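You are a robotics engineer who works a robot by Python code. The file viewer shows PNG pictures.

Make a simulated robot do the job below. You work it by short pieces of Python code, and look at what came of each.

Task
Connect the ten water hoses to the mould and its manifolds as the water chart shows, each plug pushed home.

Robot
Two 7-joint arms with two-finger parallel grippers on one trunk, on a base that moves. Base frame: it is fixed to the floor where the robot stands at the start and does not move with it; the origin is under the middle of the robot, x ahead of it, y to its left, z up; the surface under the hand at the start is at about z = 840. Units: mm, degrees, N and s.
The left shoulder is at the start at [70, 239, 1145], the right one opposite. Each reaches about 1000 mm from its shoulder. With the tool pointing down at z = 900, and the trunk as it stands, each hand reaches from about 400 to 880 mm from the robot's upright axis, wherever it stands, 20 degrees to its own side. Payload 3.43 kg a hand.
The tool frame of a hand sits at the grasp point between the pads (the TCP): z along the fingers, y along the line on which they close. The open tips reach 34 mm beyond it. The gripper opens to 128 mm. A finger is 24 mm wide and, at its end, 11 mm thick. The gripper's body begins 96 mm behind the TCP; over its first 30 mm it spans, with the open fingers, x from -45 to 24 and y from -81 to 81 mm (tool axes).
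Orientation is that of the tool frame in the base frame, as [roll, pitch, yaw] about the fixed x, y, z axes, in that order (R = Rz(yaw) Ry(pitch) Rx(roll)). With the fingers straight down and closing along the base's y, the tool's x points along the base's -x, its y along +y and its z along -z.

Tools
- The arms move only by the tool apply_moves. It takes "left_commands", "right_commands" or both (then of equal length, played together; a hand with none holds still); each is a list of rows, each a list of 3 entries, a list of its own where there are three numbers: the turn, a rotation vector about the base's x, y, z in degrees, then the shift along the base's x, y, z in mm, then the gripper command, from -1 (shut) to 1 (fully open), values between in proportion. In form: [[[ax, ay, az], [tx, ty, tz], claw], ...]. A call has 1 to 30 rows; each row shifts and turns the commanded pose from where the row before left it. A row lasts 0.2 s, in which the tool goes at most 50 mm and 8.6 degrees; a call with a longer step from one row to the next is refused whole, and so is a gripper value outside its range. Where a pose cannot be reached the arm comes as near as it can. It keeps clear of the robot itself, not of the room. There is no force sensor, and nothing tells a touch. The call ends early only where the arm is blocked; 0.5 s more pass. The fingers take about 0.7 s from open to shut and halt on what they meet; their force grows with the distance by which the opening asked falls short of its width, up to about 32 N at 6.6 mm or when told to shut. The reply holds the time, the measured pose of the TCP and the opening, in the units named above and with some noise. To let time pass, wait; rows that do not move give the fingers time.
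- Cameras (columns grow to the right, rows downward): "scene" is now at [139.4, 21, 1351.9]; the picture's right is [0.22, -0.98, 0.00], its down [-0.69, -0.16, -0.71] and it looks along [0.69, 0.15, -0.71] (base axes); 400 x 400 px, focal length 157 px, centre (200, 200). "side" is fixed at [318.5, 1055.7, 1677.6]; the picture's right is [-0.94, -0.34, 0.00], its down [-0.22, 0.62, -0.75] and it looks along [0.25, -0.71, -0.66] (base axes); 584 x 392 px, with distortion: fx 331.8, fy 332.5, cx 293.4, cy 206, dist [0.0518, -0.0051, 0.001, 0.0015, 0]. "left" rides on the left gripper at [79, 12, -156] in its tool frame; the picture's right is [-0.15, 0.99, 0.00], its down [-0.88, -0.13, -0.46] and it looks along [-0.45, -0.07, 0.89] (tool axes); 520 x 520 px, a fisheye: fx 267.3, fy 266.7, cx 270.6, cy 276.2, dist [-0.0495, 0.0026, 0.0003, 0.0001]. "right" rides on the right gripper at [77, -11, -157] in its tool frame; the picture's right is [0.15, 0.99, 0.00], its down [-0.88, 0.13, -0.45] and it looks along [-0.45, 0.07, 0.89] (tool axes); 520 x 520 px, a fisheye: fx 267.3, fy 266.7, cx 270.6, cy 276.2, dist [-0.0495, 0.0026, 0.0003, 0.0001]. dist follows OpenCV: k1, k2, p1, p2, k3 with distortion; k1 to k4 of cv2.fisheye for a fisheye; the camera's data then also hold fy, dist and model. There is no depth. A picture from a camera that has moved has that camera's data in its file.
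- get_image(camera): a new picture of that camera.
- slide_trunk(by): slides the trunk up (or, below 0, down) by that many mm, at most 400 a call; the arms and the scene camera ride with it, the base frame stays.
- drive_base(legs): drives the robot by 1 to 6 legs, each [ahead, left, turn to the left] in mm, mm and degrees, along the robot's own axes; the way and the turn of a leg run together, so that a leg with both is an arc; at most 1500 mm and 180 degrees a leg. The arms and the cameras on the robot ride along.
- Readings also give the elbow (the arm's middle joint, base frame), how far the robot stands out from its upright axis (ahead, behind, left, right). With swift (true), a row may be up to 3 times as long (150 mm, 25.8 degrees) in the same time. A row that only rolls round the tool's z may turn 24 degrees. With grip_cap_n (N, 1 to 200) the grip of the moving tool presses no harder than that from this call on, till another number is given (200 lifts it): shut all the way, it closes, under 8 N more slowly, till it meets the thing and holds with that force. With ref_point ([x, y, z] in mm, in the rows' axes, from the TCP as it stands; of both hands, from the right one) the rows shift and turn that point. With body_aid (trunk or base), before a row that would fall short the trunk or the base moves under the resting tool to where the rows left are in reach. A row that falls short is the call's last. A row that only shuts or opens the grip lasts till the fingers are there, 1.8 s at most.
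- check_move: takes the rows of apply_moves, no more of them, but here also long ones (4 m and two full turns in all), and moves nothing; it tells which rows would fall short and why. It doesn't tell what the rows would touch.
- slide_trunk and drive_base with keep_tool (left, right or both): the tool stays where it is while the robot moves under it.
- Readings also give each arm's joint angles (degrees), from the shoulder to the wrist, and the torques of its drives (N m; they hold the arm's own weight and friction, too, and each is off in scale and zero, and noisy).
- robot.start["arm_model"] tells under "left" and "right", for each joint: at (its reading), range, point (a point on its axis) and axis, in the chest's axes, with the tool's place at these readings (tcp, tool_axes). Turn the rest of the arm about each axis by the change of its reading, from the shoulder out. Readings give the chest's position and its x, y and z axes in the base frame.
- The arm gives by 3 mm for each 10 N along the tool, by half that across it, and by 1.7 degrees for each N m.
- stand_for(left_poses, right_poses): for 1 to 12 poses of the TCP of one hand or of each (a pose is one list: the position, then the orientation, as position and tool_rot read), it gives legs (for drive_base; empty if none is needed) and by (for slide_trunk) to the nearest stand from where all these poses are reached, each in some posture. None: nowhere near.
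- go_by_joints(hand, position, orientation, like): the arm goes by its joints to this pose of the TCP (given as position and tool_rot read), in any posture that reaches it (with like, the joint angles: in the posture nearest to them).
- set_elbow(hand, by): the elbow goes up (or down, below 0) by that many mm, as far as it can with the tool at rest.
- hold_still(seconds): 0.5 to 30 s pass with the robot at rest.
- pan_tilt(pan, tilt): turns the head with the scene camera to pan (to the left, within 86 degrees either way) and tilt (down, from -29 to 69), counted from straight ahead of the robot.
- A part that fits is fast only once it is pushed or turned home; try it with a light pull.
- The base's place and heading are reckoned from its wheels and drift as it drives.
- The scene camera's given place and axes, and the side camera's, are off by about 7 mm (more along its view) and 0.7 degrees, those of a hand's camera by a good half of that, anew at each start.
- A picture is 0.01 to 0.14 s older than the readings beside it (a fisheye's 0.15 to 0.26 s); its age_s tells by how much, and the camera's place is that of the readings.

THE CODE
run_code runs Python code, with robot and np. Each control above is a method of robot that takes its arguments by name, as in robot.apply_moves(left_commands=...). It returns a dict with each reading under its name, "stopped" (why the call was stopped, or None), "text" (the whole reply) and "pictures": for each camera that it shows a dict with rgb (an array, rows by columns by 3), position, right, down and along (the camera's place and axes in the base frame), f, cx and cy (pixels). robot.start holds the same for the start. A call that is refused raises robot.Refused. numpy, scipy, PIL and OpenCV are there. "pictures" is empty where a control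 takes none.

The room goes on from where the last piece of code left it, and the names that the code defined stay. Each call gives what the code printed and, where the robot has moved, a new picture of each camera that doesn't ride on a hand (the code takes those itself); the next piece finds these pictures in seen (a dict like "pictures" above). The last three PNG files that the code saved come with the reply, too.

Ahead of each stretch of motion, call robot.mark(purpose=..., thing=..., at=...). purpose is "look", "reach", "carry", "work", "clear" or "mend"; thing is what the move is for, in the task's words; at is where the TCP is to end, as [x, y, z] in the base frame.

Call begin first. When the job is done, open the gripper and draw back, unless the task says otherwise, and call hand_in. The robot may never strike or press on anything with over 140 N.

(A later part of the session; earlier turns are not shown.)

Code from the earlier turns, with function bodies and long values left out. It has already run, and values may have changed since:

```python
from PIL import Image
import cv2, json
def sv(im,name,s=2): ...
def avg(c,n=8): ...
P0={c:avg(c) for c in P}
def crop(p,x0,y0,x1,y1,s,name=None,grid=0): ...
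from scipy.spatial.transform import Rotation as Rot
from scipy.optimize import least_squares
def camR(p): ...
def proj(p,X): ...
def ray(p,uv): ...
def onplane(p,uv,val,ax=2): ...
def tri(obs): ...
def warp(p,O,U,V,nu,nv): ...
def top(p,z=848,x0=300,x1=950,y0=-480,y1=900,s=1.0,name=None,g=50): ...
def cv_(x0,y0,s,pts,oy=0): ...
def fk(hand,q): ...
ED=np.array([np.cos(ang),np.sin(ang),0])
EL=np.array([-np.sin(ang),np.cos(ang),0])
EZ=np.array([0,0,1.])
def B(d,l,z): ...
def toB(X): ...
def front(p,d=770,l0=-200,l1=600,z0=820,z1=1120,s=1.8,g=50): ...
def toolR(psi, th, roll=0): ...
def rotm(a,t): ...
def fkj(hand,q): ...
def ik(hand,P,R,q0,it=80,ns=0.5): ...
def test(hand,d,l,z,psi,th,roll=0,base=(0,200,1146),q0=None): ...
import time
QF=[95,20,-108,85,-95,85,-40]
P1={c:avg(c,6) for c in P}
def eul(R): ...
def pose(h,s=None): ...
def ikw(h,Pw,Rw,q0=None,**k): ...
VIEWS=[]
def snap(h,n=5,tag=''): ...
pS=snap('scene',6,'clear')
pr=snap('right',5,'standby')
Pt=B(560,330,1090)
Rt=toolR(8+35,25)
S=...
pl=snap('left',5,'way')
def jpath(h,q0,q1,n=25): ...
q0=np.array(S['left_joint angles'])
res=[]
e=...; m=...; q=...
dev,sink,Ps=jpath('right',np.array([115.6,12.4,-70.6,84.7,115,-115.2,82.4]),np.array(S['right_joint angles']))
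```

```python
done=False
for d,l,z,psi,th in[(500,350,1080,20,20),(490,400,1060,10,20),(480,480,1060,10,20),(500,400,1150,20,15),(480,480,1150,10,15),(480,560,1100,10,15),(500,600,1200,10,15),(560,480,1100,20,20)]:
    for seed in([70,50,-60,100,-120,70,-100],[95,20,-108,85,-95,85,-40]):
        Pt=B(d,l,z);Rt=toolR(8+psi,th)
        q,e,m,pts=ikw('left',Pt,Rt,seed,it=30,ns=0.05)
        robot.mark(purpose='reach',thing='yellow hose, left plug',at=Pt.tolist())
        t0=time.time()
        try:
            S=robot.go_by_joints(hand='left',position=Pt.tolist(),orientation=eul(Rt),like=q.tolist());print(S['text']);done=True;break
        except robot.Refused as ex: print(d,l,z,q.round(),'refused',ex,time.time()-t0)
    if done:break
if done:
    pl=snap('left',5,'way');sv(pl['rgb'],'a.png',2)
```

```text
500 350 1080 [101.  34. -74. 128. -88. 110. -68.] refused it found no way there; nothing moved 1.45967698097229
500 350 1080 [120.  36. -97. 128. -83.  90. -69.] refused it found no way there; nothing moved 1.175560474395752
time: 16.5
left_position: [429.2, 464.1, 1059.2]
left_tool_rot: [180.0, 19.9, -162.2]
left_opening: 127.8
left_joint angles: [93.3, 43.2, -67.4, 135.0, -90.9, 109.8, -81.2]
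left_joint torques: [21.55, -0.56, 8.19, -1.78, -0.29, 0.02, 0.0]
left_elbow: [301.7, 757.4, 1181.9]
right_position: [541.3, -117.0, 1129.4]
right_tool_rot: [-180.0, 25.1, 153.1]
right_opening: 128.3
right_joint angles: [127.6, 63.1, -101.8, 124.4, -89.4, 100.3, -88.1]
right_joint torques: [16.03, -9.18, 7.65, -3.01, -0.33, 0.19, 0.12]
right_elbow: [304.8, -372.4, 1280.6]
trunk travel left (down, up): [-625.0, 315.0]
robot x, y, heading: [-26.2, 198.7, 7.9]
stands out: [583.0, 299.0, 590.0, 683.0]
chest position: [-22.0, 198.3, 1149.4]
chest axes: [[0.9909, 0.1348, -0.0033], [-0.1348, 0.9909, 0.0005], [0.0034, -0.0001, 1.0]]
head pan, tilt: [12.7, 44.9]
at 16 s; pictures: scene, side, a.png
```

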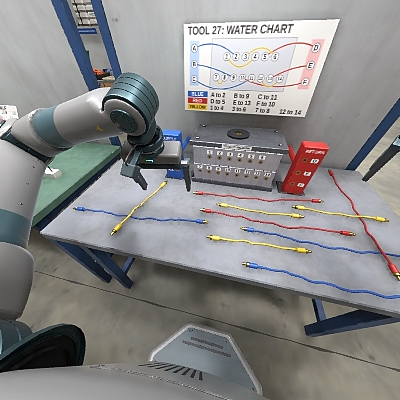

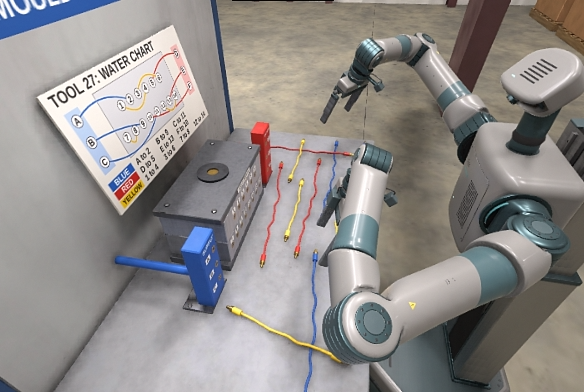

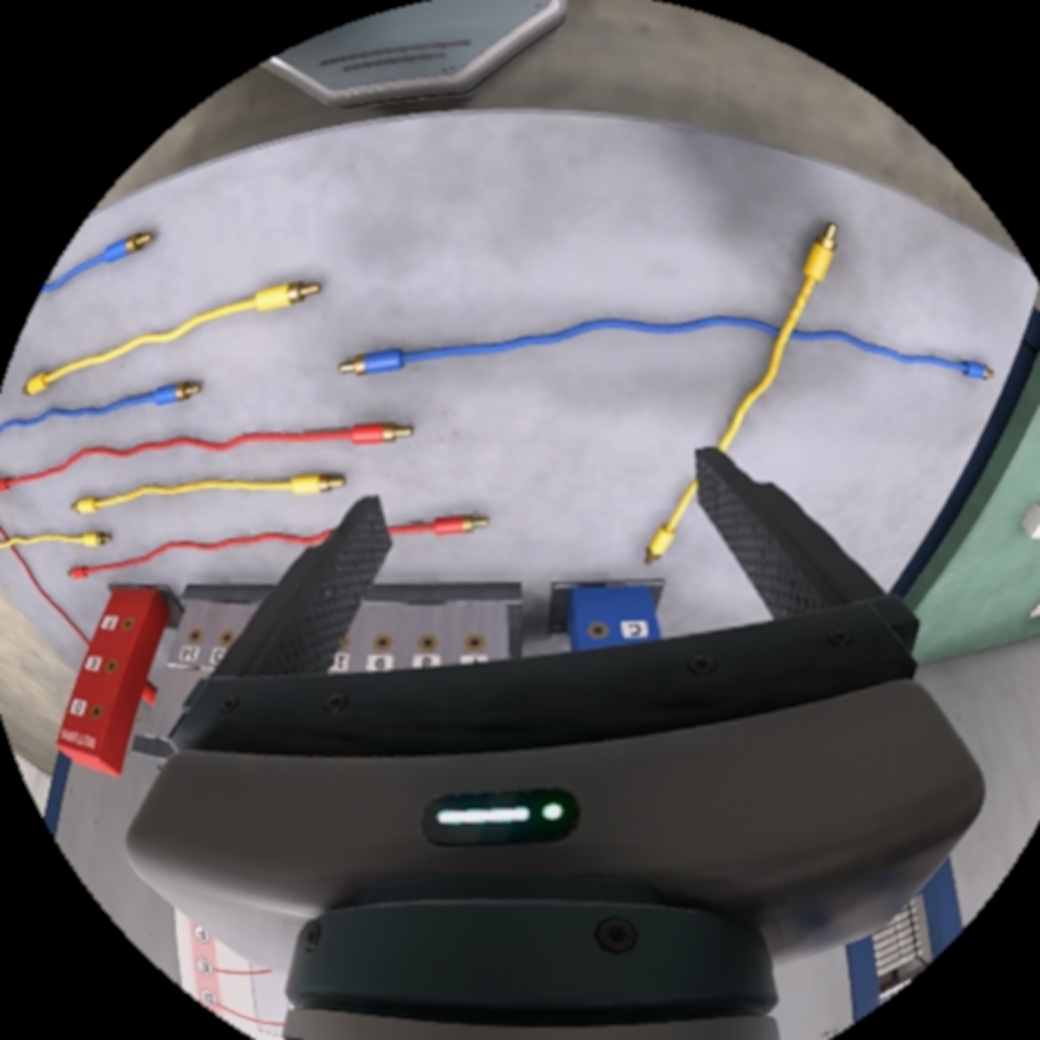

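```python
PL={'R1l':('r',685,348,97),'R1r':('r',744,-180,-83),'Y1l':('y',632,219,90),'Y1r':('y',636,-74,-90),'R2l':('r',584,287,90),'R2r':('r',584,-244,-90),
'B2l':('b',522,108,90),'B2r':('b',522,-417,-90),'Y2l':('y',459,233,92),'Y2r':('y',473,-67,-88),'B3l':('b',383,103,90),'B3r':('b',386,-428,-90),
'Y3l':('y',685,-106,90),'Y3r':('y',690,-405,-90),'R3n':('r',463,-333,180),'R3f':('r',985,-325,0),'B1r':('b',521,305,-85),'B1l':('b',474,822,95),'Y4f':('y',712,536,-15),'Y4n':('y',424,612,165)}
def colmap(im,c):
    f=im.astype(np.float32);r,g,b=f[...,0],f[...,1],f[...,2];s=r+g+b+30
    if c=='r': return (r-np.maximum(g,b))/s*3
    if c=='b': return (b-np.maximum(r,g*0.9))/s*3
    return (np.minimum(r,g*1.1)-b)/s*3
def patch(p,X,dirv,w=50,h=25,s=4):
    u=np.array(dirv,float);u/=np.linalg.norm(u)
    los=np.array(X)-p['position'];los/=np.linalg.norm(los)
    v=np.cross(los,u);v/=np.linalg.norm(v)
    O=np.array(X)-u*w-v*h
    return warp(p,O,u/s,v/s,int(2*w*s),int(2*h*s)),O,u/s,v/s
def hd(psi): a=np.radians(psi);return np.cos(a)*ED+np.sin(a)*EL
rows=[]
for p in VIEWS:
    if p['cam']=='scene' or p is VIEWS[4]: continue
    tiles=[]
    for k,(c,d,l,psi) in PL.items():
        im,O,U,V=patch(p,B(d,l,850),hd(psi),45,22,1.6)
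        im=im.copy();cv2.putText(im,k,(2,10),0,0.4,(0,255,0),1);tiles.append(im)
    rows+= [np.hstack(tiles[:10]),np.hstack(tiles[10:])]
Image.fromarray(np.vstack(rows)).save('a.png')
print([(p['cam'],p['tag']) for p in VIEWS])
im,*_=patch(pr,B(473,-67,850),hd(-88),45,20,10);im2,*_=patch(pl,B(521,305,850),hd(-85),45,20,10);im3,*_=patch(pl,B(584,287,850),hd(90),45,20,10)
Image.fromarray(np.vstack([im,im2,im3])).save('b.png')
```

```text
[('left', 'afterdrive'), ('right', 'afterdrive'), ('scene', 'clear'), ('right', 'standby'), ('left', 'way'), ('left', 'way')]
at 16 s; pictures: a.png, b.png
```

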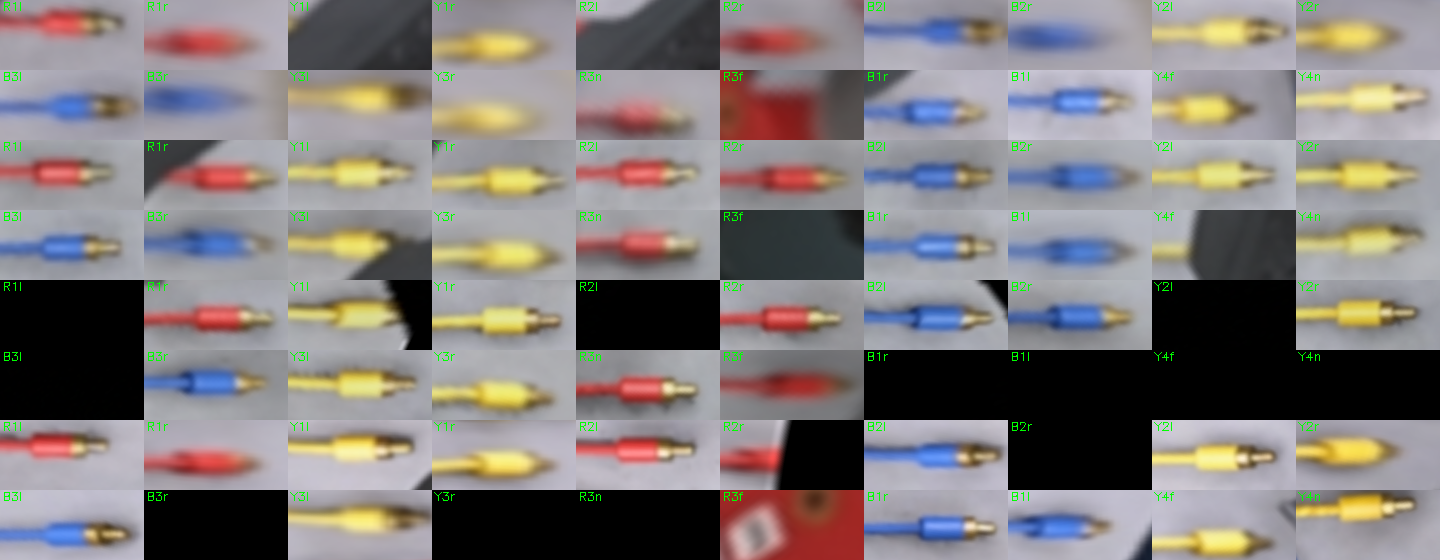

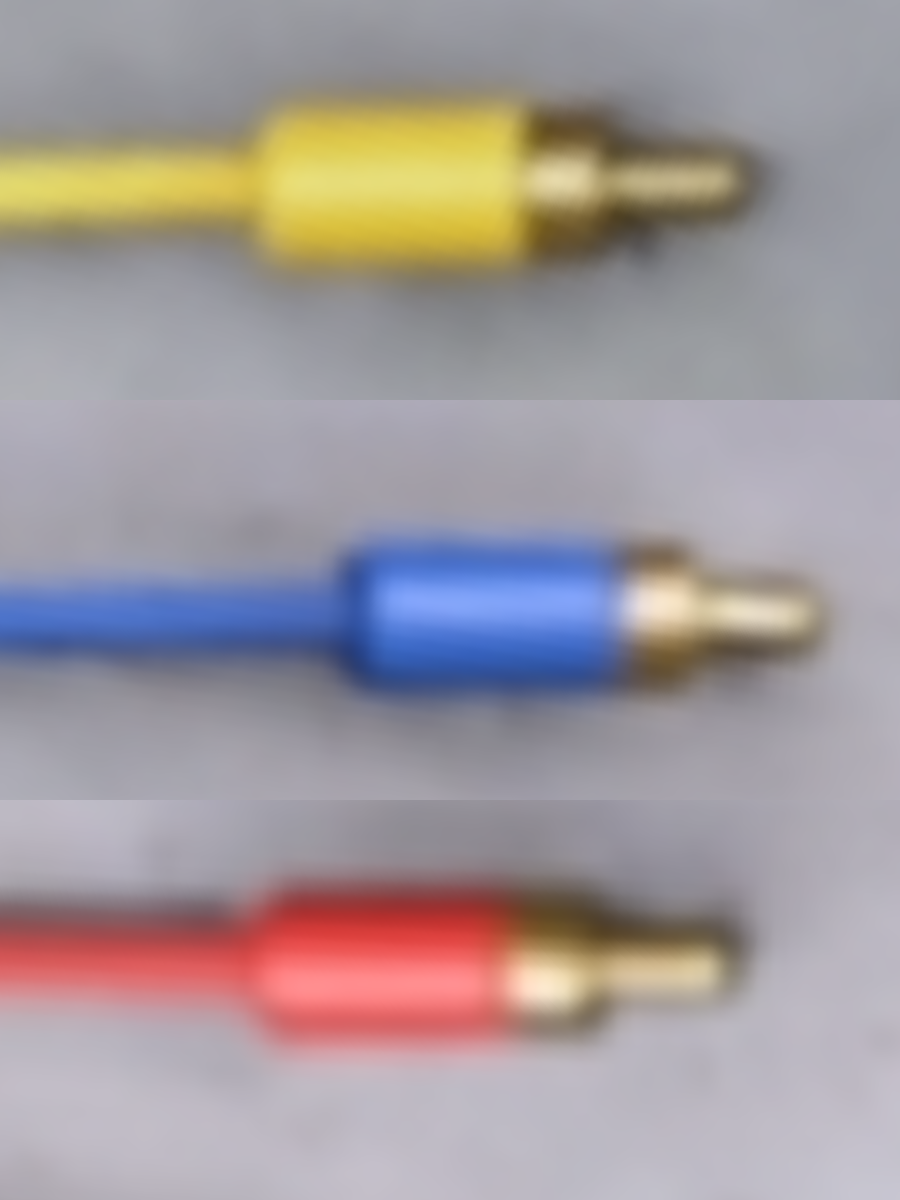

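```python
from scipy.special import erf
CAL={'left':np.zeros(6),'right':np.zeros(6),'scene':np.zeros(6),'side':np.zeros(6)}
def corr(p,x=None,dv=None):
    x=CAL[p['cam']] if x is None else x
    if dv is not None: x=x+dv
    q=dict(p);R=camR(p)
    q['position']=np.array(p['position'])+R.T@x[:3]
    R2=Rot.from_rotvec(np.radians(x[3:])).as_matrix()@R
    q['right'],q['down'],q['along']=R2;return q
def sg(x,s): return 0.5*(1+erf(x/s/1.414))
def fit_sleeve(p,X,dirv,c,dbg=False):
    s=2;w,h=36,24
    im,O,U,V=patch(p,X,dirv,w,h,s);cm=colmap(im,c)
    los=np.array(X)-p['position'];dist=np.linalg.norm(los);ca=los@np.array(dirv)/dist/np.linalg.norm(dirv);sa=np.sqrt(1-ca*ca)
    uu,vv=np.meshgrid(np.arange(2*w*s)/s-w,np.arange(2*h*s)/s-h)
    k=cv2.blur(cm,(24*s,14*s));k[:,:16*s]=-9;k[:,-16*s:]=-9;k[:8*s]=-9;k[-8*s:]=-9
    j,i=np.unravel_index(k.argmax(),k.shape);u0,v0=uu[j,i],vv[j,i]
    def model(x):
        a=x[2];u=(uu-x[0])*np.cos(a)+(vv-x[1])*np.sin(a);v=-(uu-x[0])*np.sin(a)+(vv-x[1])*np.cos(a)
        bl=abs(x[5]);bu=bl/sa
        ex=7.8*abs(ca)/sa*np.sqrt(np.clip(1-(v/7.8)**2,0,1))
        sl=sg(13+ex-abs(u),bu)*(sg(7.8-v,bl)-sg(-7.8-v,bl))
        ho=(sg(4-v,bl)-sg(-4-v,bl))*sg(-u,bu)
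        br=(sg(5.5-v,bl)-sg(-5.5-v,bl))*sg(u,bu)*sg(30-u,bu)
        return x[3]+x[4]*(sl+(1-sl)*ho)+x[6]*(1-sl)*br
    m=(abs(uu-u0)<27)&(abs(vv-v0)<13)
    r=least_squares(lambda x:(model(x)-cm)[m],[u0,v0,0,np.median(cm),k.max()-np.median(cm),dist/267*0.8,0],loss='soft_l1',f_scale=0.1)
    x=r.x;Xc=O+U*(x[0]+w)*s+V*(x[1]+h)*s
    d2=U*np.cos(x[2])+V*np.sin(x[2])
    return dict(uv=proj(p,Xc)[0],uv2=proj(p,Xc+d2*s*20)[0],rms=np.sqrt(np.mean(r.fun**2))/max(x[4],1e-3),amp=x[4],dist=dist,sa=sa,X=Xc,x=x)
PG=dict(d=772.,l=204.,zl=915.,zu=995.,pitch=44.,yaw=0.,ls=272.,lr=-270.,zm=905.,pm=60.,dm=0.)
def ports(G=None):
    G=G or PG;a=np.radians(G['yaw']);e=ED*np.cos(a)+EL*np.sin(a);f=-ED*np.sin(a)+EL*np.cos(a);O=B(G['d'],G['l'],0);o={}
    for i in range(6): o[str(i+1)]=O+f*(2.5-i)*G['pitch']+EZ*G['zu']
    for i in range(8): o[str(i+7)]=O+f*(3.5-i)*G['pitch']+EZ*G['zl']
    for i,k in enumerate('CBA'): o[k]=O+f*G['ls']+e*G['dm']+EZ*(G['zm']+i*G['pm'])
    for i,k in enumerate('FED'): o[k]=O+f*G['lr']+e*G['dm']+EZ*(G['zm']+i*G['pm'])
    return o
def fit_port(p,X,srch=8):
    s=3;w=20
    O=np.array(X)+EL*w+EZ*w;im=warp(p,O,-EL/s,-EZ/s,2*w*s,2*w*s).astype(np.float32)
    g=im.mean(2);uu,vv=np.meshgrid(np.arange(2*w*s)/s-w,np.arange(2*w*s)/s-w)
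    los=np.array(X)-p['position'];dist=np.linalg.norm(los)
    k=cv2.GaussianBlur(im[...,:2].sum(2),(0,0),2*s)-cv2.GaussianBlur(im[...,:2].sum(2),(0,0),4*s);k[np.hypot(uu,vv)>srch]=1e9
    j,i=np.unravel_index(k.argmin(),k.shape);u0,v0=uu[j,i],vv[j,i]
    m=np.hypot(uu-u0,vv-v0)<12;Y=im[m];um,vm=uu[m],vv[m]
    def basis(x):
        r=np.hypot(um-x[0],vm-x[1]);return np.stack([np.ones_like(r),sg(9.5-r,abs(x[2])),sg(4.3-r,abs(x[2]))],1)
    def res(x):
        A=basis(x);return (A@np.linalg.lstsq(A,Y,rcond=None)[0]-Y).ravel()
    r=least_squares(res,[u0,v0,dist/267],diff_step=None,x_scale=1.0)
    co=np.linalg.lstsq(basis(r.x),Y,rcond=None)[0]
    Xc=np.array(X)-EL*r.x[0]-EZ*r.x[1]
    return dict(uv=proj(p,Xc)[0],X=Xc,rms=np.sqrt(np.mean(r.fun**2)),co=co,blur=abs(r.x[2]),dist=dist,im=im.astype(np.uint8),off=r.x[:2],cos=los@ED/dist)
def inview(p,X,lim=240):
    uv=proj(p,X)[0];return np.hypot(uv[0]-p['cx'],uv[1]-p['cy'])<lim+12 and 8<uv[0]<512 and 8<uv[1]<512
def detect(p,plugs=True,show=None,srch=8):
    q=corr(p);p['obs']={};tiles=[]
    for k,X in ports().items():
        if not inview(q,X): continue
        f=fit_port(q,X,srch);ring=f['co'][0]+f['co'][1]
        ok=f['co'][2][0]<-25 and f['rms']<11 and ring[0]>ring[2]+12 and f['cos']>0.33 and np.hypot(*f['off'])<srch+1 and f['blur']<f['dist']/267*2.5
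        if ok:p['obs'][k]=f['uv']
        t=f['im'].copy();cv2.circle(t,(int((20+f['off'][0])*3),int((20+f['off'][1])*3)),2,(0,255,0) if ok else (255,0,255),-1);cv2.putText(t,f"{k} {f['rms']:.0f}",(2,12),0,0.45,(0,255,0),1);tiles.append(cv2.resize(t,(72,72),interpolation=cv2.INTER_AREA))
    if plugs:
      for k,(c,d,l,psi) in PL.items():
        X=B(d,l,ZP)
        if not inview(q,X): continue
        f=fit_sleeve(q,X,hd(psi),c)
        if f['rms']<0.13 and f['amp']>0.25 and f['sa']>0.6 and f['dist']<750: p['obs'][k]=f['uv']
    row=np.zeros((72,72*20,3),np.uint8)
    if tiles: t=np.hstack(tiles);row[:,:t.shape[1]]=t
    return row
ZP=849.
del VIEWS[4]
HV=[p for p in VIEWS if p['cam']!='scene']
Image.fromarray(np.vstack([detect(p) for p in HV])).save('a.png')
for p in HV: print(p['cam'],p['tag'],list(p['obs']))
crop(pl,160,205,400,300,6,'b.png',10);crop(pr,160,205,400,300,6,'c.png',10)
```

```text
left afterdrive ['R1l', 'Y2l', 'B1r', 'B1l', 'Y4f']
right afterdrive ['1', '2', '3', '4', '5', '6', '8', '9', '10', '11', '12', '13', '14', 'R1l', 'R1r', 'Y1l', 'Y1r', 'R2l', 'R2r', 'B2l', 'Y2l', 'Y2r', 'B3l', 'Y3l', 'B1r', 'Y4f', 'Y4n']
right standby ['5', '6', '11', '12', '13', '14', 'F', 'E', 'D', 'R1r', 'R2r', 'B2r', 'Y2r', 'B3r', 'Y3r', 'R3n', 'R3f']
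left way ['7', '8', '9', '13', '14', 'F', 'E', 'D', 'Y1r', 'Y3l', 'B1r', 'B1l', 'Y4f', 'Y4n']
at 16 s; pictures: a.png, b.png, c.png
```

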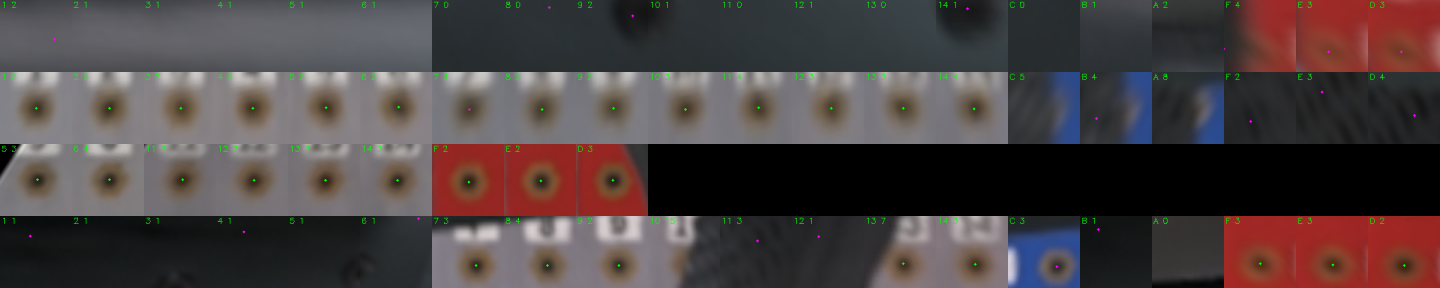

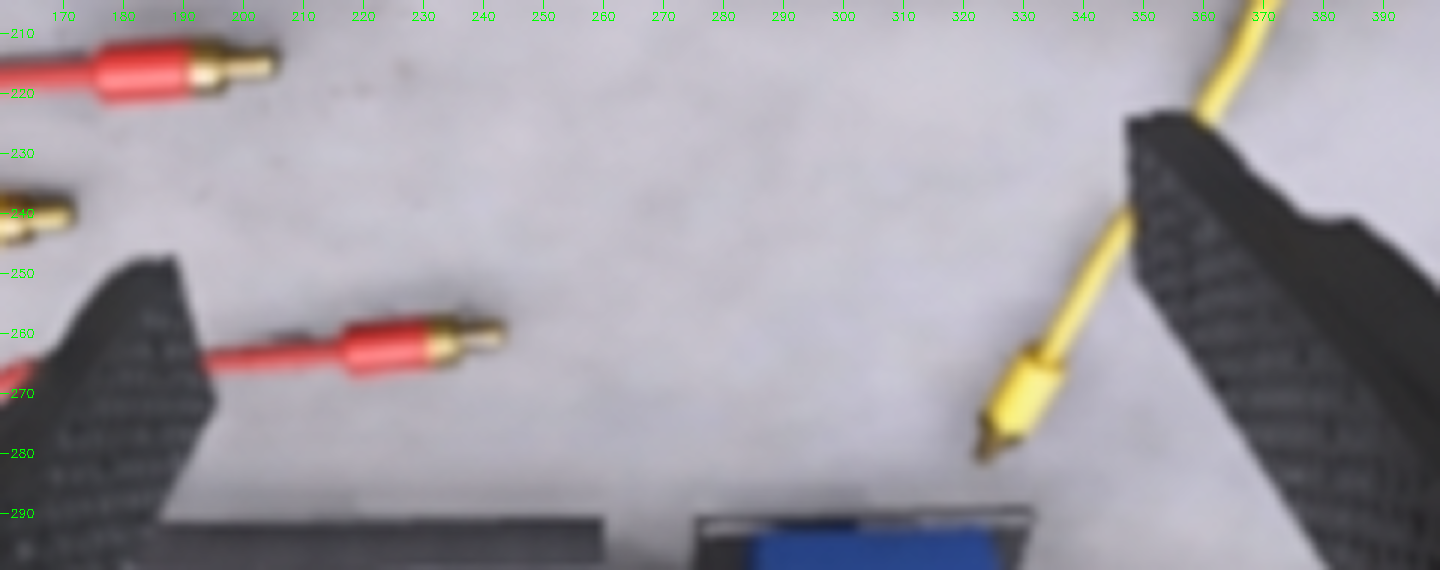

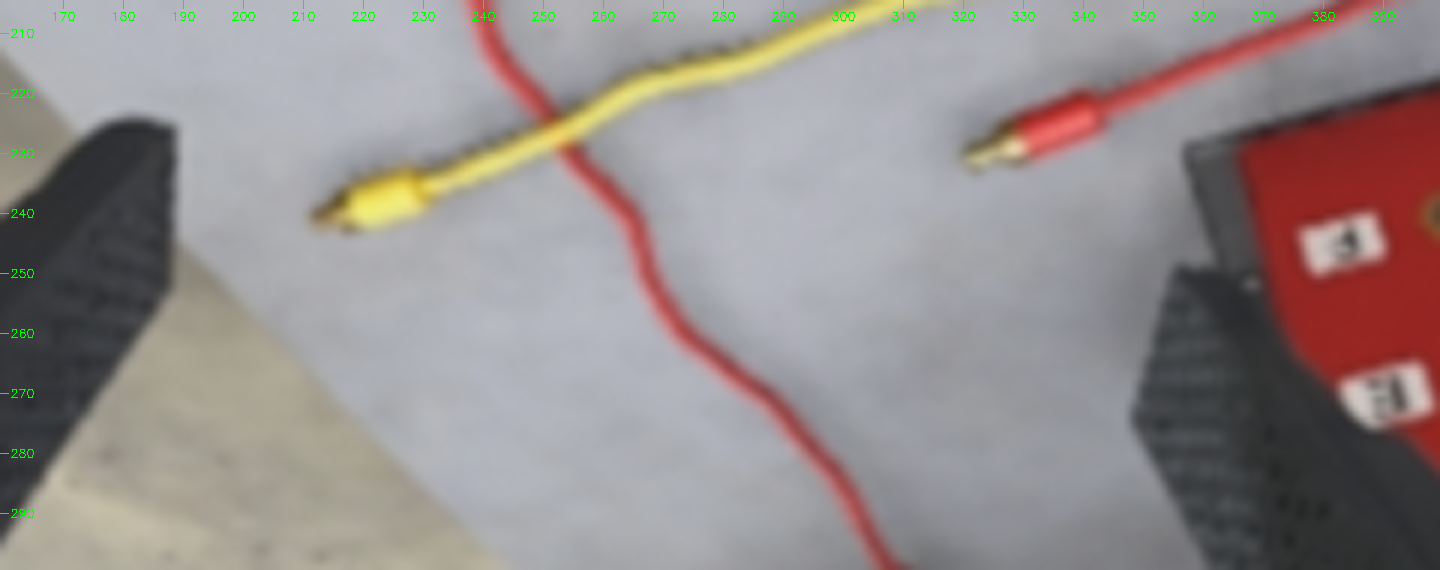

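```python
MNT={}
for h,p in(('left',pl),('right',pr)):
    Pp,Rp=pose(h,p['S']);MNT[h]=dict(p,position=Rp.T@(p['position']-Pp),right=Rp.T@p['right'],down=Rp.T@p['down'],along=Rp.T@p['along'])
    print(h,MNT[h]['position'],camR(MNT[h]).round(4).tolist())
    Pp,Rp=pose(h,robot.start);p=P0[h];print(Rp.T@(p['position']-Pp),(camR(p)@Rp).round(4).tolist())
FT={'left':[((12,-64,34),(188.75,247.25)),((-12,-64,34),(195.6,271.6)),((12,64,34),(347.25,224.25)),((-12,64,34),(349.1,251.6))],
'right':[((12,-64,34),(188.9,225.75)),((-12,-64,34),(188.25,252.9)),((12,64,34),(355.6,248.9)),((-12,64,34),(348.1,273.9))]}
for h in FT: print(h,[ (proj(MNT[h],X)[0]-uv).round(1).tolist() for X,uv in FT[h]])
def detect(p,plugs=True,srch=8):
    q=corr(p);p['obs']={};tiles=[]
    for k,X in ports().items():
        if not inview(q,X) or k in FILLED: continue
        f=fit_port(q,X,srch);ring=f['co'][0]+f['co'][1]
        ok=f['co'][2][0]<-25 and f['rms']<7+4*(f['dist']<300) and ring[0]>ring[2]+3 and f['cos']>0.33 and np.hypot(*f['off'])<srch+1 and f['blur']<f['dist']/267*2.5
        if ok:p['obs'][k]=f['uv']
        t=f['im'].copy();cv2.circle(t,(int((20+f['off'][0])*3),int((20+f['off'][1])*3)),2,(0,255,0) if ok else (255,0,255),-1);cv2.putText(t,f"{k} {f['rms']:.0f}",(2,12),0,0.45,(0,255,0),1);tiles.append(cv2.resize(t,(72,72),interpolation=cv2.INTER_AREA))
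    if plugs:
      for k,(c,d,l,psi) in PL.items():
        X=B(d,l,ZP)
        if not inview(q,X) or k[:2] in MOVED: continue
        f=fit_sleeve(q,X,hd(psi),c)
        if f['rms']<0.22 and f['amp']>0.25 and f['sa']>0.6 and f['dist']<700 and np.hypot(*f['x'][:2])<srch+7: p['obs'][k]=f['uv']
    row=np.zeros((72,72*20,3),np.uint8)
    if tiles: t=np.hstack(tiles);row[:,:t.shape[1]]=t
    return row
FILLED=set();MOVED=set()
for p in HV: detect(p)
def BA(views,verbose=True,fixcal=False):
    global ZP,FTZ
    gk=list(PG);pk=[k for k in PL if sum(k in p['obs'] for p in views)>=1]
    x0=np.r_[CAL['left'],CAL['right'],[PG[k] for k in gk],ZP,FTZ,np.array([[PL[k][1],PL[k][2],0] for k in pk]).ravel(),np.zeros(6*len(views))]
    ng=len(gk);n1=12+ng+2;n2=n1+3*len(pk)
    def res(x,det=False):
        c={'left':x[:6],'right':x[6:12]};G=dict(zip(gk,x[12:12+ng]));X=ports(G);zp=x[12+ng];tz=x[13+ng];pp=x[n1:n2].reshape(-1,3)
        for k,v in zip(pk,pp): X[k]=B(v[0],v[1],zp+v[2])
        r=[x[:12]/np.tile([3,3,3,.4,.4,.4],2),pp[:,2]/np.array([2 if k in('R3n','Y4n') else .3 for k in pk]),[(tz-34)/0.7,G['dm']/3]];D=[]
        for i,p in enumerate(views):
            dv=x[n2+6*i:n2+6*i+6];q=corr(p,c[p['cam']],dv);ks=[k for k in p['obs'] if k in X]
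            r.append(dv/np.array([.5,.5,.5,.1,.1,.1])/p.get('loose',1))
            if ks:
                e=proj(q,[X[k] for k in ks])-np.array([p['obs'][k] for k in ks]);r.append((e/np.array([0.5 if k in PL else 0.25 for k in ks])[:,None]).ravel());D.append((p['cam'],p['tag'],dv,dict(zip(ks,e))))
        for h in FT:
            e=proj(corr(MNT[h],c[h]),[(a[0]*TW,a[1],tz) for a,b in FT[h]])-np.array([b for a,b in FT[h]]);r.append(e.ravel()/0.5);D.append((h,'fing',np.zeros(6),dict(enumerate(e))))
        return D if det else np.concatenate(r)
    r=least_squares(res,x0,loss='soft_l1',f_scale=1.5,x_scale='jac');x=r.x
    CAL['left']=x[:6].copy();CAL['right']=x[6:12].copy();PG.update(zip(gk,x[12:12+ng]));ZP=x[12+ng];FTZ=x[13+ng]
    for k,v in zip(pk,x[n1:n2].reshape(-1,3)): PL[k]=(PL[k][0],v[0],v[1],PL[k][3])
    sd=np.sqrt(np.diag(np.linalg.pinv(r.jac.T@r.jac)))
    print('cal',CAL['left'],CAL['right'],'sd',sd[:12]);print({k:(round(PG[k],2),round(s,2)) for k,s in zip(gk,sd[12:])},'ZP',round(ZP,2),round(sd[12+ng],2),'tip',round(FTZ,2))
    if verbose:
        for c,t,dv,e in res(x,True): print(c,t,dv,'n',len(e),'rms %.2f'%np.sqrt(np.mean(np.square(list(e.values())))),{k:v.round(1).tolist() for k,v in e.items() if np.abs(v).max()>0.9})
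FTZ=34.;TW=1.0
HV[0]['loose']=5;HV[1]['loose']=5
BA(HV)
```

```text
left [  79.14   10.03 -156.69] [[-0.1475, 0.9891, -0.0023], [-0.8791, -0.1322, -0.4579], [-0.4532, -0.0655, 0.889]]
[  78.78   11.04 -155.8 ] [[-0.1472, 0.9891, 0.0015], [-0.8809, -0.1304, -0.4549], [-0.4498, -0.0683, 0.8905]]
right [  77.29   -9.43 -156.61] [[0.1469, 0.9892, 0.0005], [-0.8806, 0.131, -0.4555], [-0.4506, 0.0664, 0.8903]]
[  78.96   -9.94 -158.06] [[0.1457, 0.9893, 0.0004], [-0.88, 0.1298, -0.4569], [-0.4521, 0.0662, 0.8895]]
left [[1.8, 5.7], [2.5, 7.7], [4.8, 6.1], [3.8, 6.9]]
right [[-0.8, 3.1], [-1.0, 4.3], [-5.4, 2.5], [-5.4, 4.0]]
cal [ 3.24  4.21 -2.78  0.34  0.15 -0.12] [-2.91  1.61  5.76  0.15 -0.05 -0.03] sd [0.73 1.05 0.95 0.26 0.17 0.13 0.79 0.95 0.91 0.23 0.2  0.15]
{'d': (np.float64(778.27), np.float64(1.81)), 'l': (np.float64(199.81), np.float64(0.92)), 'zl': (np.float64(911.94), np.float64(1.88)), 'zu': (np.float64(992.51), np.float64(1.68)), 'pitch': (np.float64(44.22), np.float64(0.15)), 'yaw': (np.float64(-0.04), np.float64(0.21)), 'ls': (np.float64(336.54), np.float64(0.0)), 'lr': (np.float64(-271.14), np.float64(0.76)), 'zm': (np.float64(901.81), np.float64(2.08)), 'pm': (np.float64(60.37), np.float64(0.4)), 'dm': (np.float64(-0.29), np.float64(0.86))} ZP 844.95 1.85 tip 34.02
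left afterdrive [-0.74  0.11  0.65  0.18  0.15 -0.08] n 5 rms 0.11 {}
right afterdrive [-1.87  1.17 -1.58 -0.05 -0.03 -0.04] n 23 rms 0.22 {'B2l': [-1.1, -0.1]}
right standby [ 0.05 -0.03  0.04 -0.   -0.02  0.01] n 18 rms 0.05 {}
left way [ 0.06 -0.05 -0.05 -0.01  0.01 -0.03] n 17 rms 0.26 {'B2l': [1.3, -0.3]}
left fing [0. 0. 0. 0. 0. 0.] n 4 rms 0.55 {1: [0.4, 1.3]}
right fing [0. 0. 0. 0. 0. 0.] n 4 rms 0.78 {0: [0.4, -1.1], 1: [0.0, 1.0], 3: [-0.4, 1.3]}
at 16 s; pictures: none, as the robot has not moved
```

```python
from scipy.interpolate import PchipInterpolator
def orth(M): U,_,Vt=np.linalg.svd(np.array(M,float));return U@Vt
for h,pos,M in(('left',[79,12,-156],[[-0.1473,0.9891,0.0],[-0.8805,-0.1310,-0.4558],[-0.4508,-0.0672,0.890]]),('right',[77.3,-10.8,-157],[[0.1463,0.9892,0.0004],[-0.8803,0.1304,-0.4562],[-0.4513,0.0663,0.8899]])):
    M=orth(M);MNT[h]=dict(MNT[h],position=np.array(pos,float),right=M[0],down=M[1],along=M[2])
PG['ls']=271.
GP=np.array([3.7,0,30.2])
def tcp_of(w):
    R=toolR(8+w[3],w[4],w[5]);return B(*w[:3])-R@GP,R
def w_of(Pp,R,op):
    g=toB(Pp+R@GP);a=Rot.from_matrix(R@np.diag([-1.,1,-1])).as_euler('ZXY',degrees=True)
    return np.array([*g,a[0]-8,-a[2],a[1],op])
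CMD={'left':w_of(B(490,400,1060),toolR(18,20),128),'right':w_of(B(520,-190,1130),toolR(8-35,25),128)}
print(CMD)
def plan(W,v=42.,wv=7.5,minrows=1):
    # W: {hand:[waypoints]} ; waypoint=(d,l,z,psi,th,roll,opening); equal counts => passed together
    Ws={h:np.vstack([CMD[h],np.array(w,float)]) for h,w in W.items()}
    n=max(len(w) for w in Ws.values());seg=np.zeros(n-1)
    def cost(a,b):
        (p0,r0),(p1,r1)=tcp_of(a),tcp_of(b)
        return max(np.linalg.norm(p1-p0)/v,np.linalg.norm(b[3:6]-a[3:6])/wv,1e-2)
    for h,w in Ws.items():
        assert len(w)==n
        seg=np.maximum(seg,[cost(w[i],w[i+1]) for i in range(n-1)])
    T=np.r_[0,np.cumsum(seg)];F={h:PchipInterpolator(T,w) for h,w in Ws.items()}
    ts=np.linspace(0,T[-1],200);ds=np.zeros(199)
    for h in F:
        w=F[h](ts);ds=np.maximum(ds,[cost(w[i],w[i+1]) if T[-1]>3 else 1 for i in range(199)])
    sc=np.r_[0,np.cumsum(ds)];tot=sc[-1] if T[-1]>3 else T[-1];sc*=tot/sc[-1]
    N=max(minrows,int(np.ceil(tot+(1.6 if tot>1.2 else 0.3))))
    vel=np.array([min(1,(i+1)/2.5,(N-i)/2.8) for i in range(N)]);s=np.r_[0,np.cumsum(vel)]/vel.sum()*tot
    tt=np.interp(s,sc,ts);out={}
    for h in F:
        w=F[h](tt);w[0]=Ws[h][0];w[-1]=Ws[h][-1];rows=[];PR=[tcp_of(x) for x in w]
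        for i in range(N):
            rows.append([np.degrees(Rot.from_matrix(PR[i+1][1]@PR[i][1].T).as_rotvec()).tolist(),(PR[i+1][0]-PR[i][0]).tolist(),float(np.clip(w[i+1][6]/64-1,-1,1))])
        out[h]=(rows,w)
    return out
def check(W,**k):
    o=plan(W,**k);r=robot.check_move(**{h+'_commands':o[h][0] for h in o});print(len(list(o.values())[0][0]),'rows:',r['text']);return r
def report(hs=('left','right')):
    for h in hs:
        Pp,R=pose(h);w=w_of(Pp,R,S[h+'_opening']);dw=w-CMD[h];dw[3]=(dw[3]+180)%360-180
        print(h,'cmd',CMD[h],'meas-cmd',dw[:6],'open',w[6],'q',np.round(S[h+'_joint angles']))
def go(W,quiet=False,cap=None,**k):
    global S
    o=plan(W,**k);N=len(list(o.values())[0][0]);kw={} if cap is None else {'grip_cap_n':cap}
    for a in range(0,N,30):
        S=robot.apply_moves(**{h+'_commands':o[h][0][a:a+30] for h in o},**kw)
        if S['stopped']:
            print('STOPPED',S['stopped']);print(S['text'])
            for h in o:
                op=o[h][1][-1][6];w=w_of(*pose(h),op);w[3]+=360*np.round((CMD[h][3]-w[3])/360);CMD[h]=w
            raise RuntimeError('stopped')
    for h in o: CMD[h]=o[h][1][-1].copy()
    if not quiet: print('t',S['time'],'rows',N);report(list(o))
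def mark(purpose,thing,w): robot.mark(purpose=purpose,thing=thing,at=tcp_of(np.array(w,float))[0].round(1).tolist())
print(PL['Y1l'],PL['Y1r'])
_,d,l,psi=PL['Y1l']
W={'left':[[d-25,l+40,ZP+120,62,25,0,60],[d,l-2,ZP+50,90,25,0,40]]}
check(W)
```

```text
{'left': array([ 496.75,  401.19, 1030.36,   10.  ,   20.  ,   -0.  ,  128.  ]), 'right': array([ 527.71, -195.4 , 1101.07,  -35.  ,   25.  ,    0.  ,  128.  ])}
('y', np.float64(635.9607718125341), np.float64(214.39892029016974), 90) ('y', np.float64(638.1906347474913), np.float64(-79.55900637296392), -90)
13 rows: every row is in reach
at 16 s; pictures: scene, side
```

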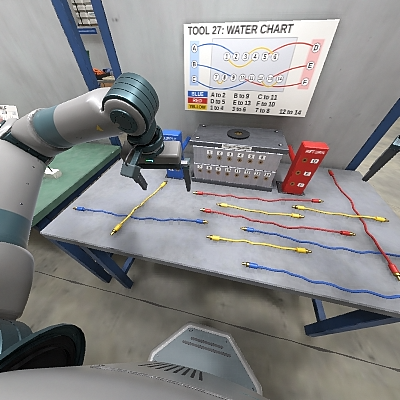

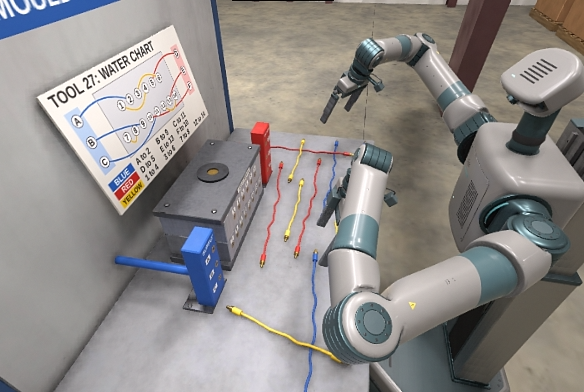

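```python
mark('reach','yellow hose, left plug',W['left'][-1])
go(W)
pl=snap('left',5,'hoverY1l');HV.append(pl)
row=detect(pl);print(list(pl['obs']))
sv(pl['rgb'],'a.png',2);Image.fromarray(row).save('b.png')
```

```text
t 19.8 rows 13
left cmd [635.96 212.4  894.95  90.    25.     0.    40.  ] meas-cmd [-0.49 -1.08 -0.51 -0.07 -0.2   0.27] open 39.9 q [  99.    0. -107.   74.  -84.  100.  -18.]
['4', '9', '10', '11', '12', 'Y1l', 'B2l', 'Y2l']
at 20 s; pictures: scene, side, a.png, b.png
```

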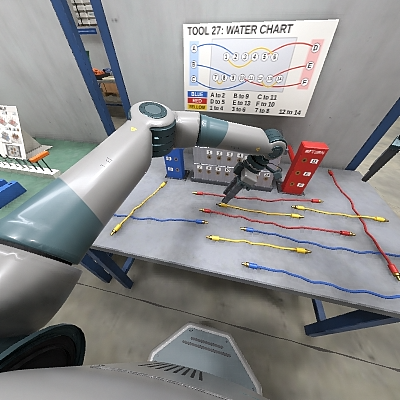

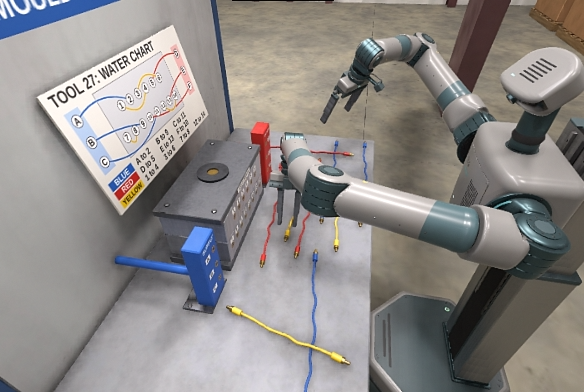

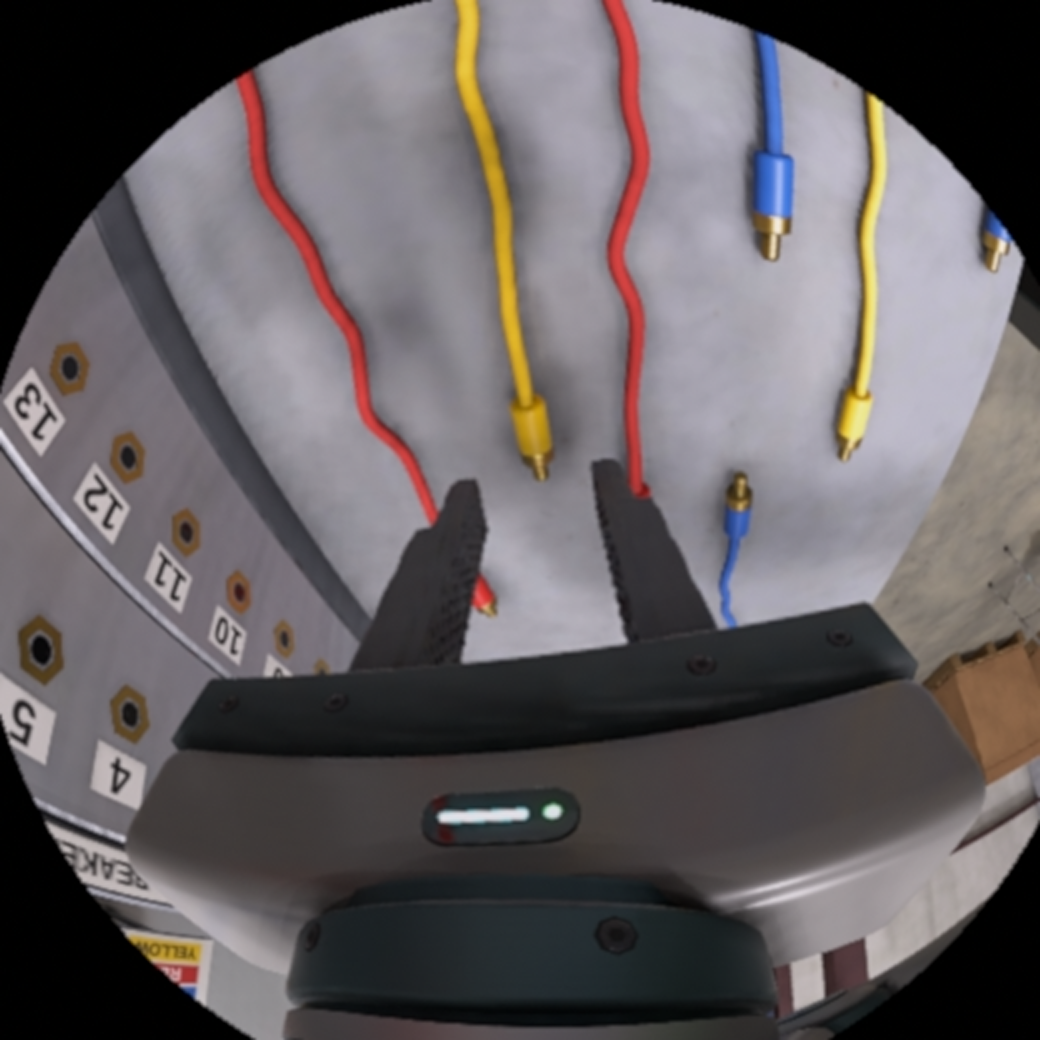

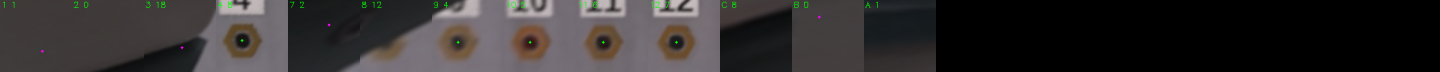

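```python
def inview(p,X,lim=268):
    uv=proj(p,X)[0];return np.hypot(uv[0]-p['cx'],uv[1]-p['cy'])<lim and 10<uv[0]<510 and 10<uv[1]<510
import inspect
def detect(p,plugs=True,srch=8):
    q=corr(p);p['obs']={};tiles=[]
    for k,X in ports().items():
        if not inview(q,X) or k in FILLED: continue
        f=fit_port(q,X,srch);ring=f['co'][0]+f['co'][1]
        ok=f['co'][2][0]<-25 and f['rms']<7+4*(f['dist']<300) and (ring[0]>ring[2]+3 or (k in'ABC' and f['co'][0][2]>f['co'][0][0]+40)) and f['cos']>0.33 and np.hypot(*f['off'])<srch+1 and f['blur']<f['dist']/267*2.5
        if ok:p['obs'][k]=f['uv']
        t=f['im'].copy();cv2.circle(t,(int((20+f['off'][0])*3),int((20+f['off'][1])*3)),2,(0,255,0) if ok else (255,0,255),-1);cv2.putText(t,f"{k} {f['rms']:.0f}",(2,12),0,0.45,(0,255,0),1);tiles.append(cv2.resize(t,(72,72),interpolation=cv2.INTER_AREA))
    if plugs:
      for k,(c,d,l,psi) in PL.items():
        X=B(d,l,ZP)
        if not inview(q,X) or k[:2] in MOVED: continue
        f=fit_sleeve(q,X,hd(psi),c)
        if f['rms']<0.22 and f['amp']>0.25 and f['sa']>0.6 and f['dist']<700 and np.hypot(*f['x'][:2])<srch+7: p['obs'][k]=f['uv']
    row=np.zeros((72,72*20,3),np.uint8)
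    if tiles: t=np.hstack(tiles);row[:,:t.shape[1]]=t
    return row
rows=[detect(p) for p in HV];Image.fromarray(np.vstack(rows)).save('a.png')
for p in HV: p['loose']=1.3
HV[0]['loose']=5;HV[1]['loose']=5
TW=0.96
BA(HV)
for p in HV: print(p['cam'],p['tag'],list(p['obs']))
q=corr(pl)
im,*_=patch(q,B(PL['B2l'][1],PL['B2l'][2],ZP),hd(90),45,20,12)
im2,*_=patch(q,B(PL['Y1l'][1],PL['Y1l'][2],ZP),hd(90),45,20,12)
im3=warp(q,ports()['12']+EL*70+EZ*20,-EL/8,-EZ/8,1080,320)
Image.fromarray(np.vstack([im,im2,im3])).save('b.png')
crop(pl,215,185,335,285,10,'c.png',10)
```

```text
cal [ 1.05  5.16 -4.13  0.42 -0.05 -0.09] [-2.06  1.46  6.02  0.2  -0.2  -0.01] sd [0.64 0.66 0.89 0.14 0.15 0.12 0.74 0.83 0.87 0.21 0.18 0.13]
{'d': (np.float64(776.75), np.float64(0.95)), 'l': (np.float64(200.9), np.float64(0.92)), 'zl': (np.float64(913.51), np.float64(1.14)), 'zu': (np.float64(993.72), np.float64(1.03)), 'pitch': (np.float64(44.01), np.float64(0.12)), 'yaw': (np.float64(0.03), np.float64(0.17)), 'ls': (np.float64(270.24), np.float64(0.89)), 'lr': (np.float64(-269.97), np.float64(0.64)), 'zm': (np.float64(903.2), np.float64(1.37)), 'pm': (np.float64(60.07), np.float64(0.32)), 'dm': (np.float64(0.14), np.float64(0.75))} ZP 846.82 1.17 tip 33.7
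left afterdrive [-1.5   0.65  0.63 -0.06  0.11 -0.11] n 5 rms 0.12 {}
right afterdrive [-2.86  0.85 -1.1  -0.07 -0.01  0.05] n 24 rms 0.26 {'B3l': [-1.4, 0.1]}
right standby [ 0.32 -0.16  0.03 -0.01 -0.07  0.03] n 18 rms 0.09 {}
left way [ 0.77 -0.54  0.29 -0.11  0.   -0.01] n 21 rms 0.43 {'B2l': [2.3, -0.3], 'B3l': [1.0, -0.3]}
left hoverY1l [-0.04  0.05 -2.25  0.05 -0.09 -0.03] n 9 rms 0.16 {}
left fing [0. 0. 0. 0. 0. 0.] n 4 rms 0.35 {}
right fing [0. 0. 0. 0. 0. 0.] n 4 rms 0.40 {}
left afterdrive ['E', 'D', 'B1r', 'B1l', 'Y4n']
right afterdrive ['1', '2', '3', '4', '5', '6', '7', '8', '9', '10', '11', '12', '13', '14', 'R1l', 'Y1l', 'Y1r', 'R2l', 'B2l', 'Y2l', 'Y2r', 'B3l', 'Y3l', 'B1r']
right standby ['6', '11', '12', '13', '14', 'F', 'E', 'D', 'R1r', 'Y1r', 'R2r', 'B2l', 'B2r', 'Y2r', 'B3r', 'Y3l', 'Y3r', 'R3n']
left way ['7', '8', '9', '14', 'C', 'F', 'E', 'D', 'R1l', 'Y1l', 'Y1r', 'R2l', 'B2l', 'Y2l', 'Y2r', 'B3l', 'Y3l', 'B1r', 'B1l', 'Y4f', 'Y4n']
left hoverY1l ['4', '9', '10', '11', '12', '13', 'Y1l', 'B2l', 'Y2l']
at 20 s; pictures: a.png, b.png, c.png
```

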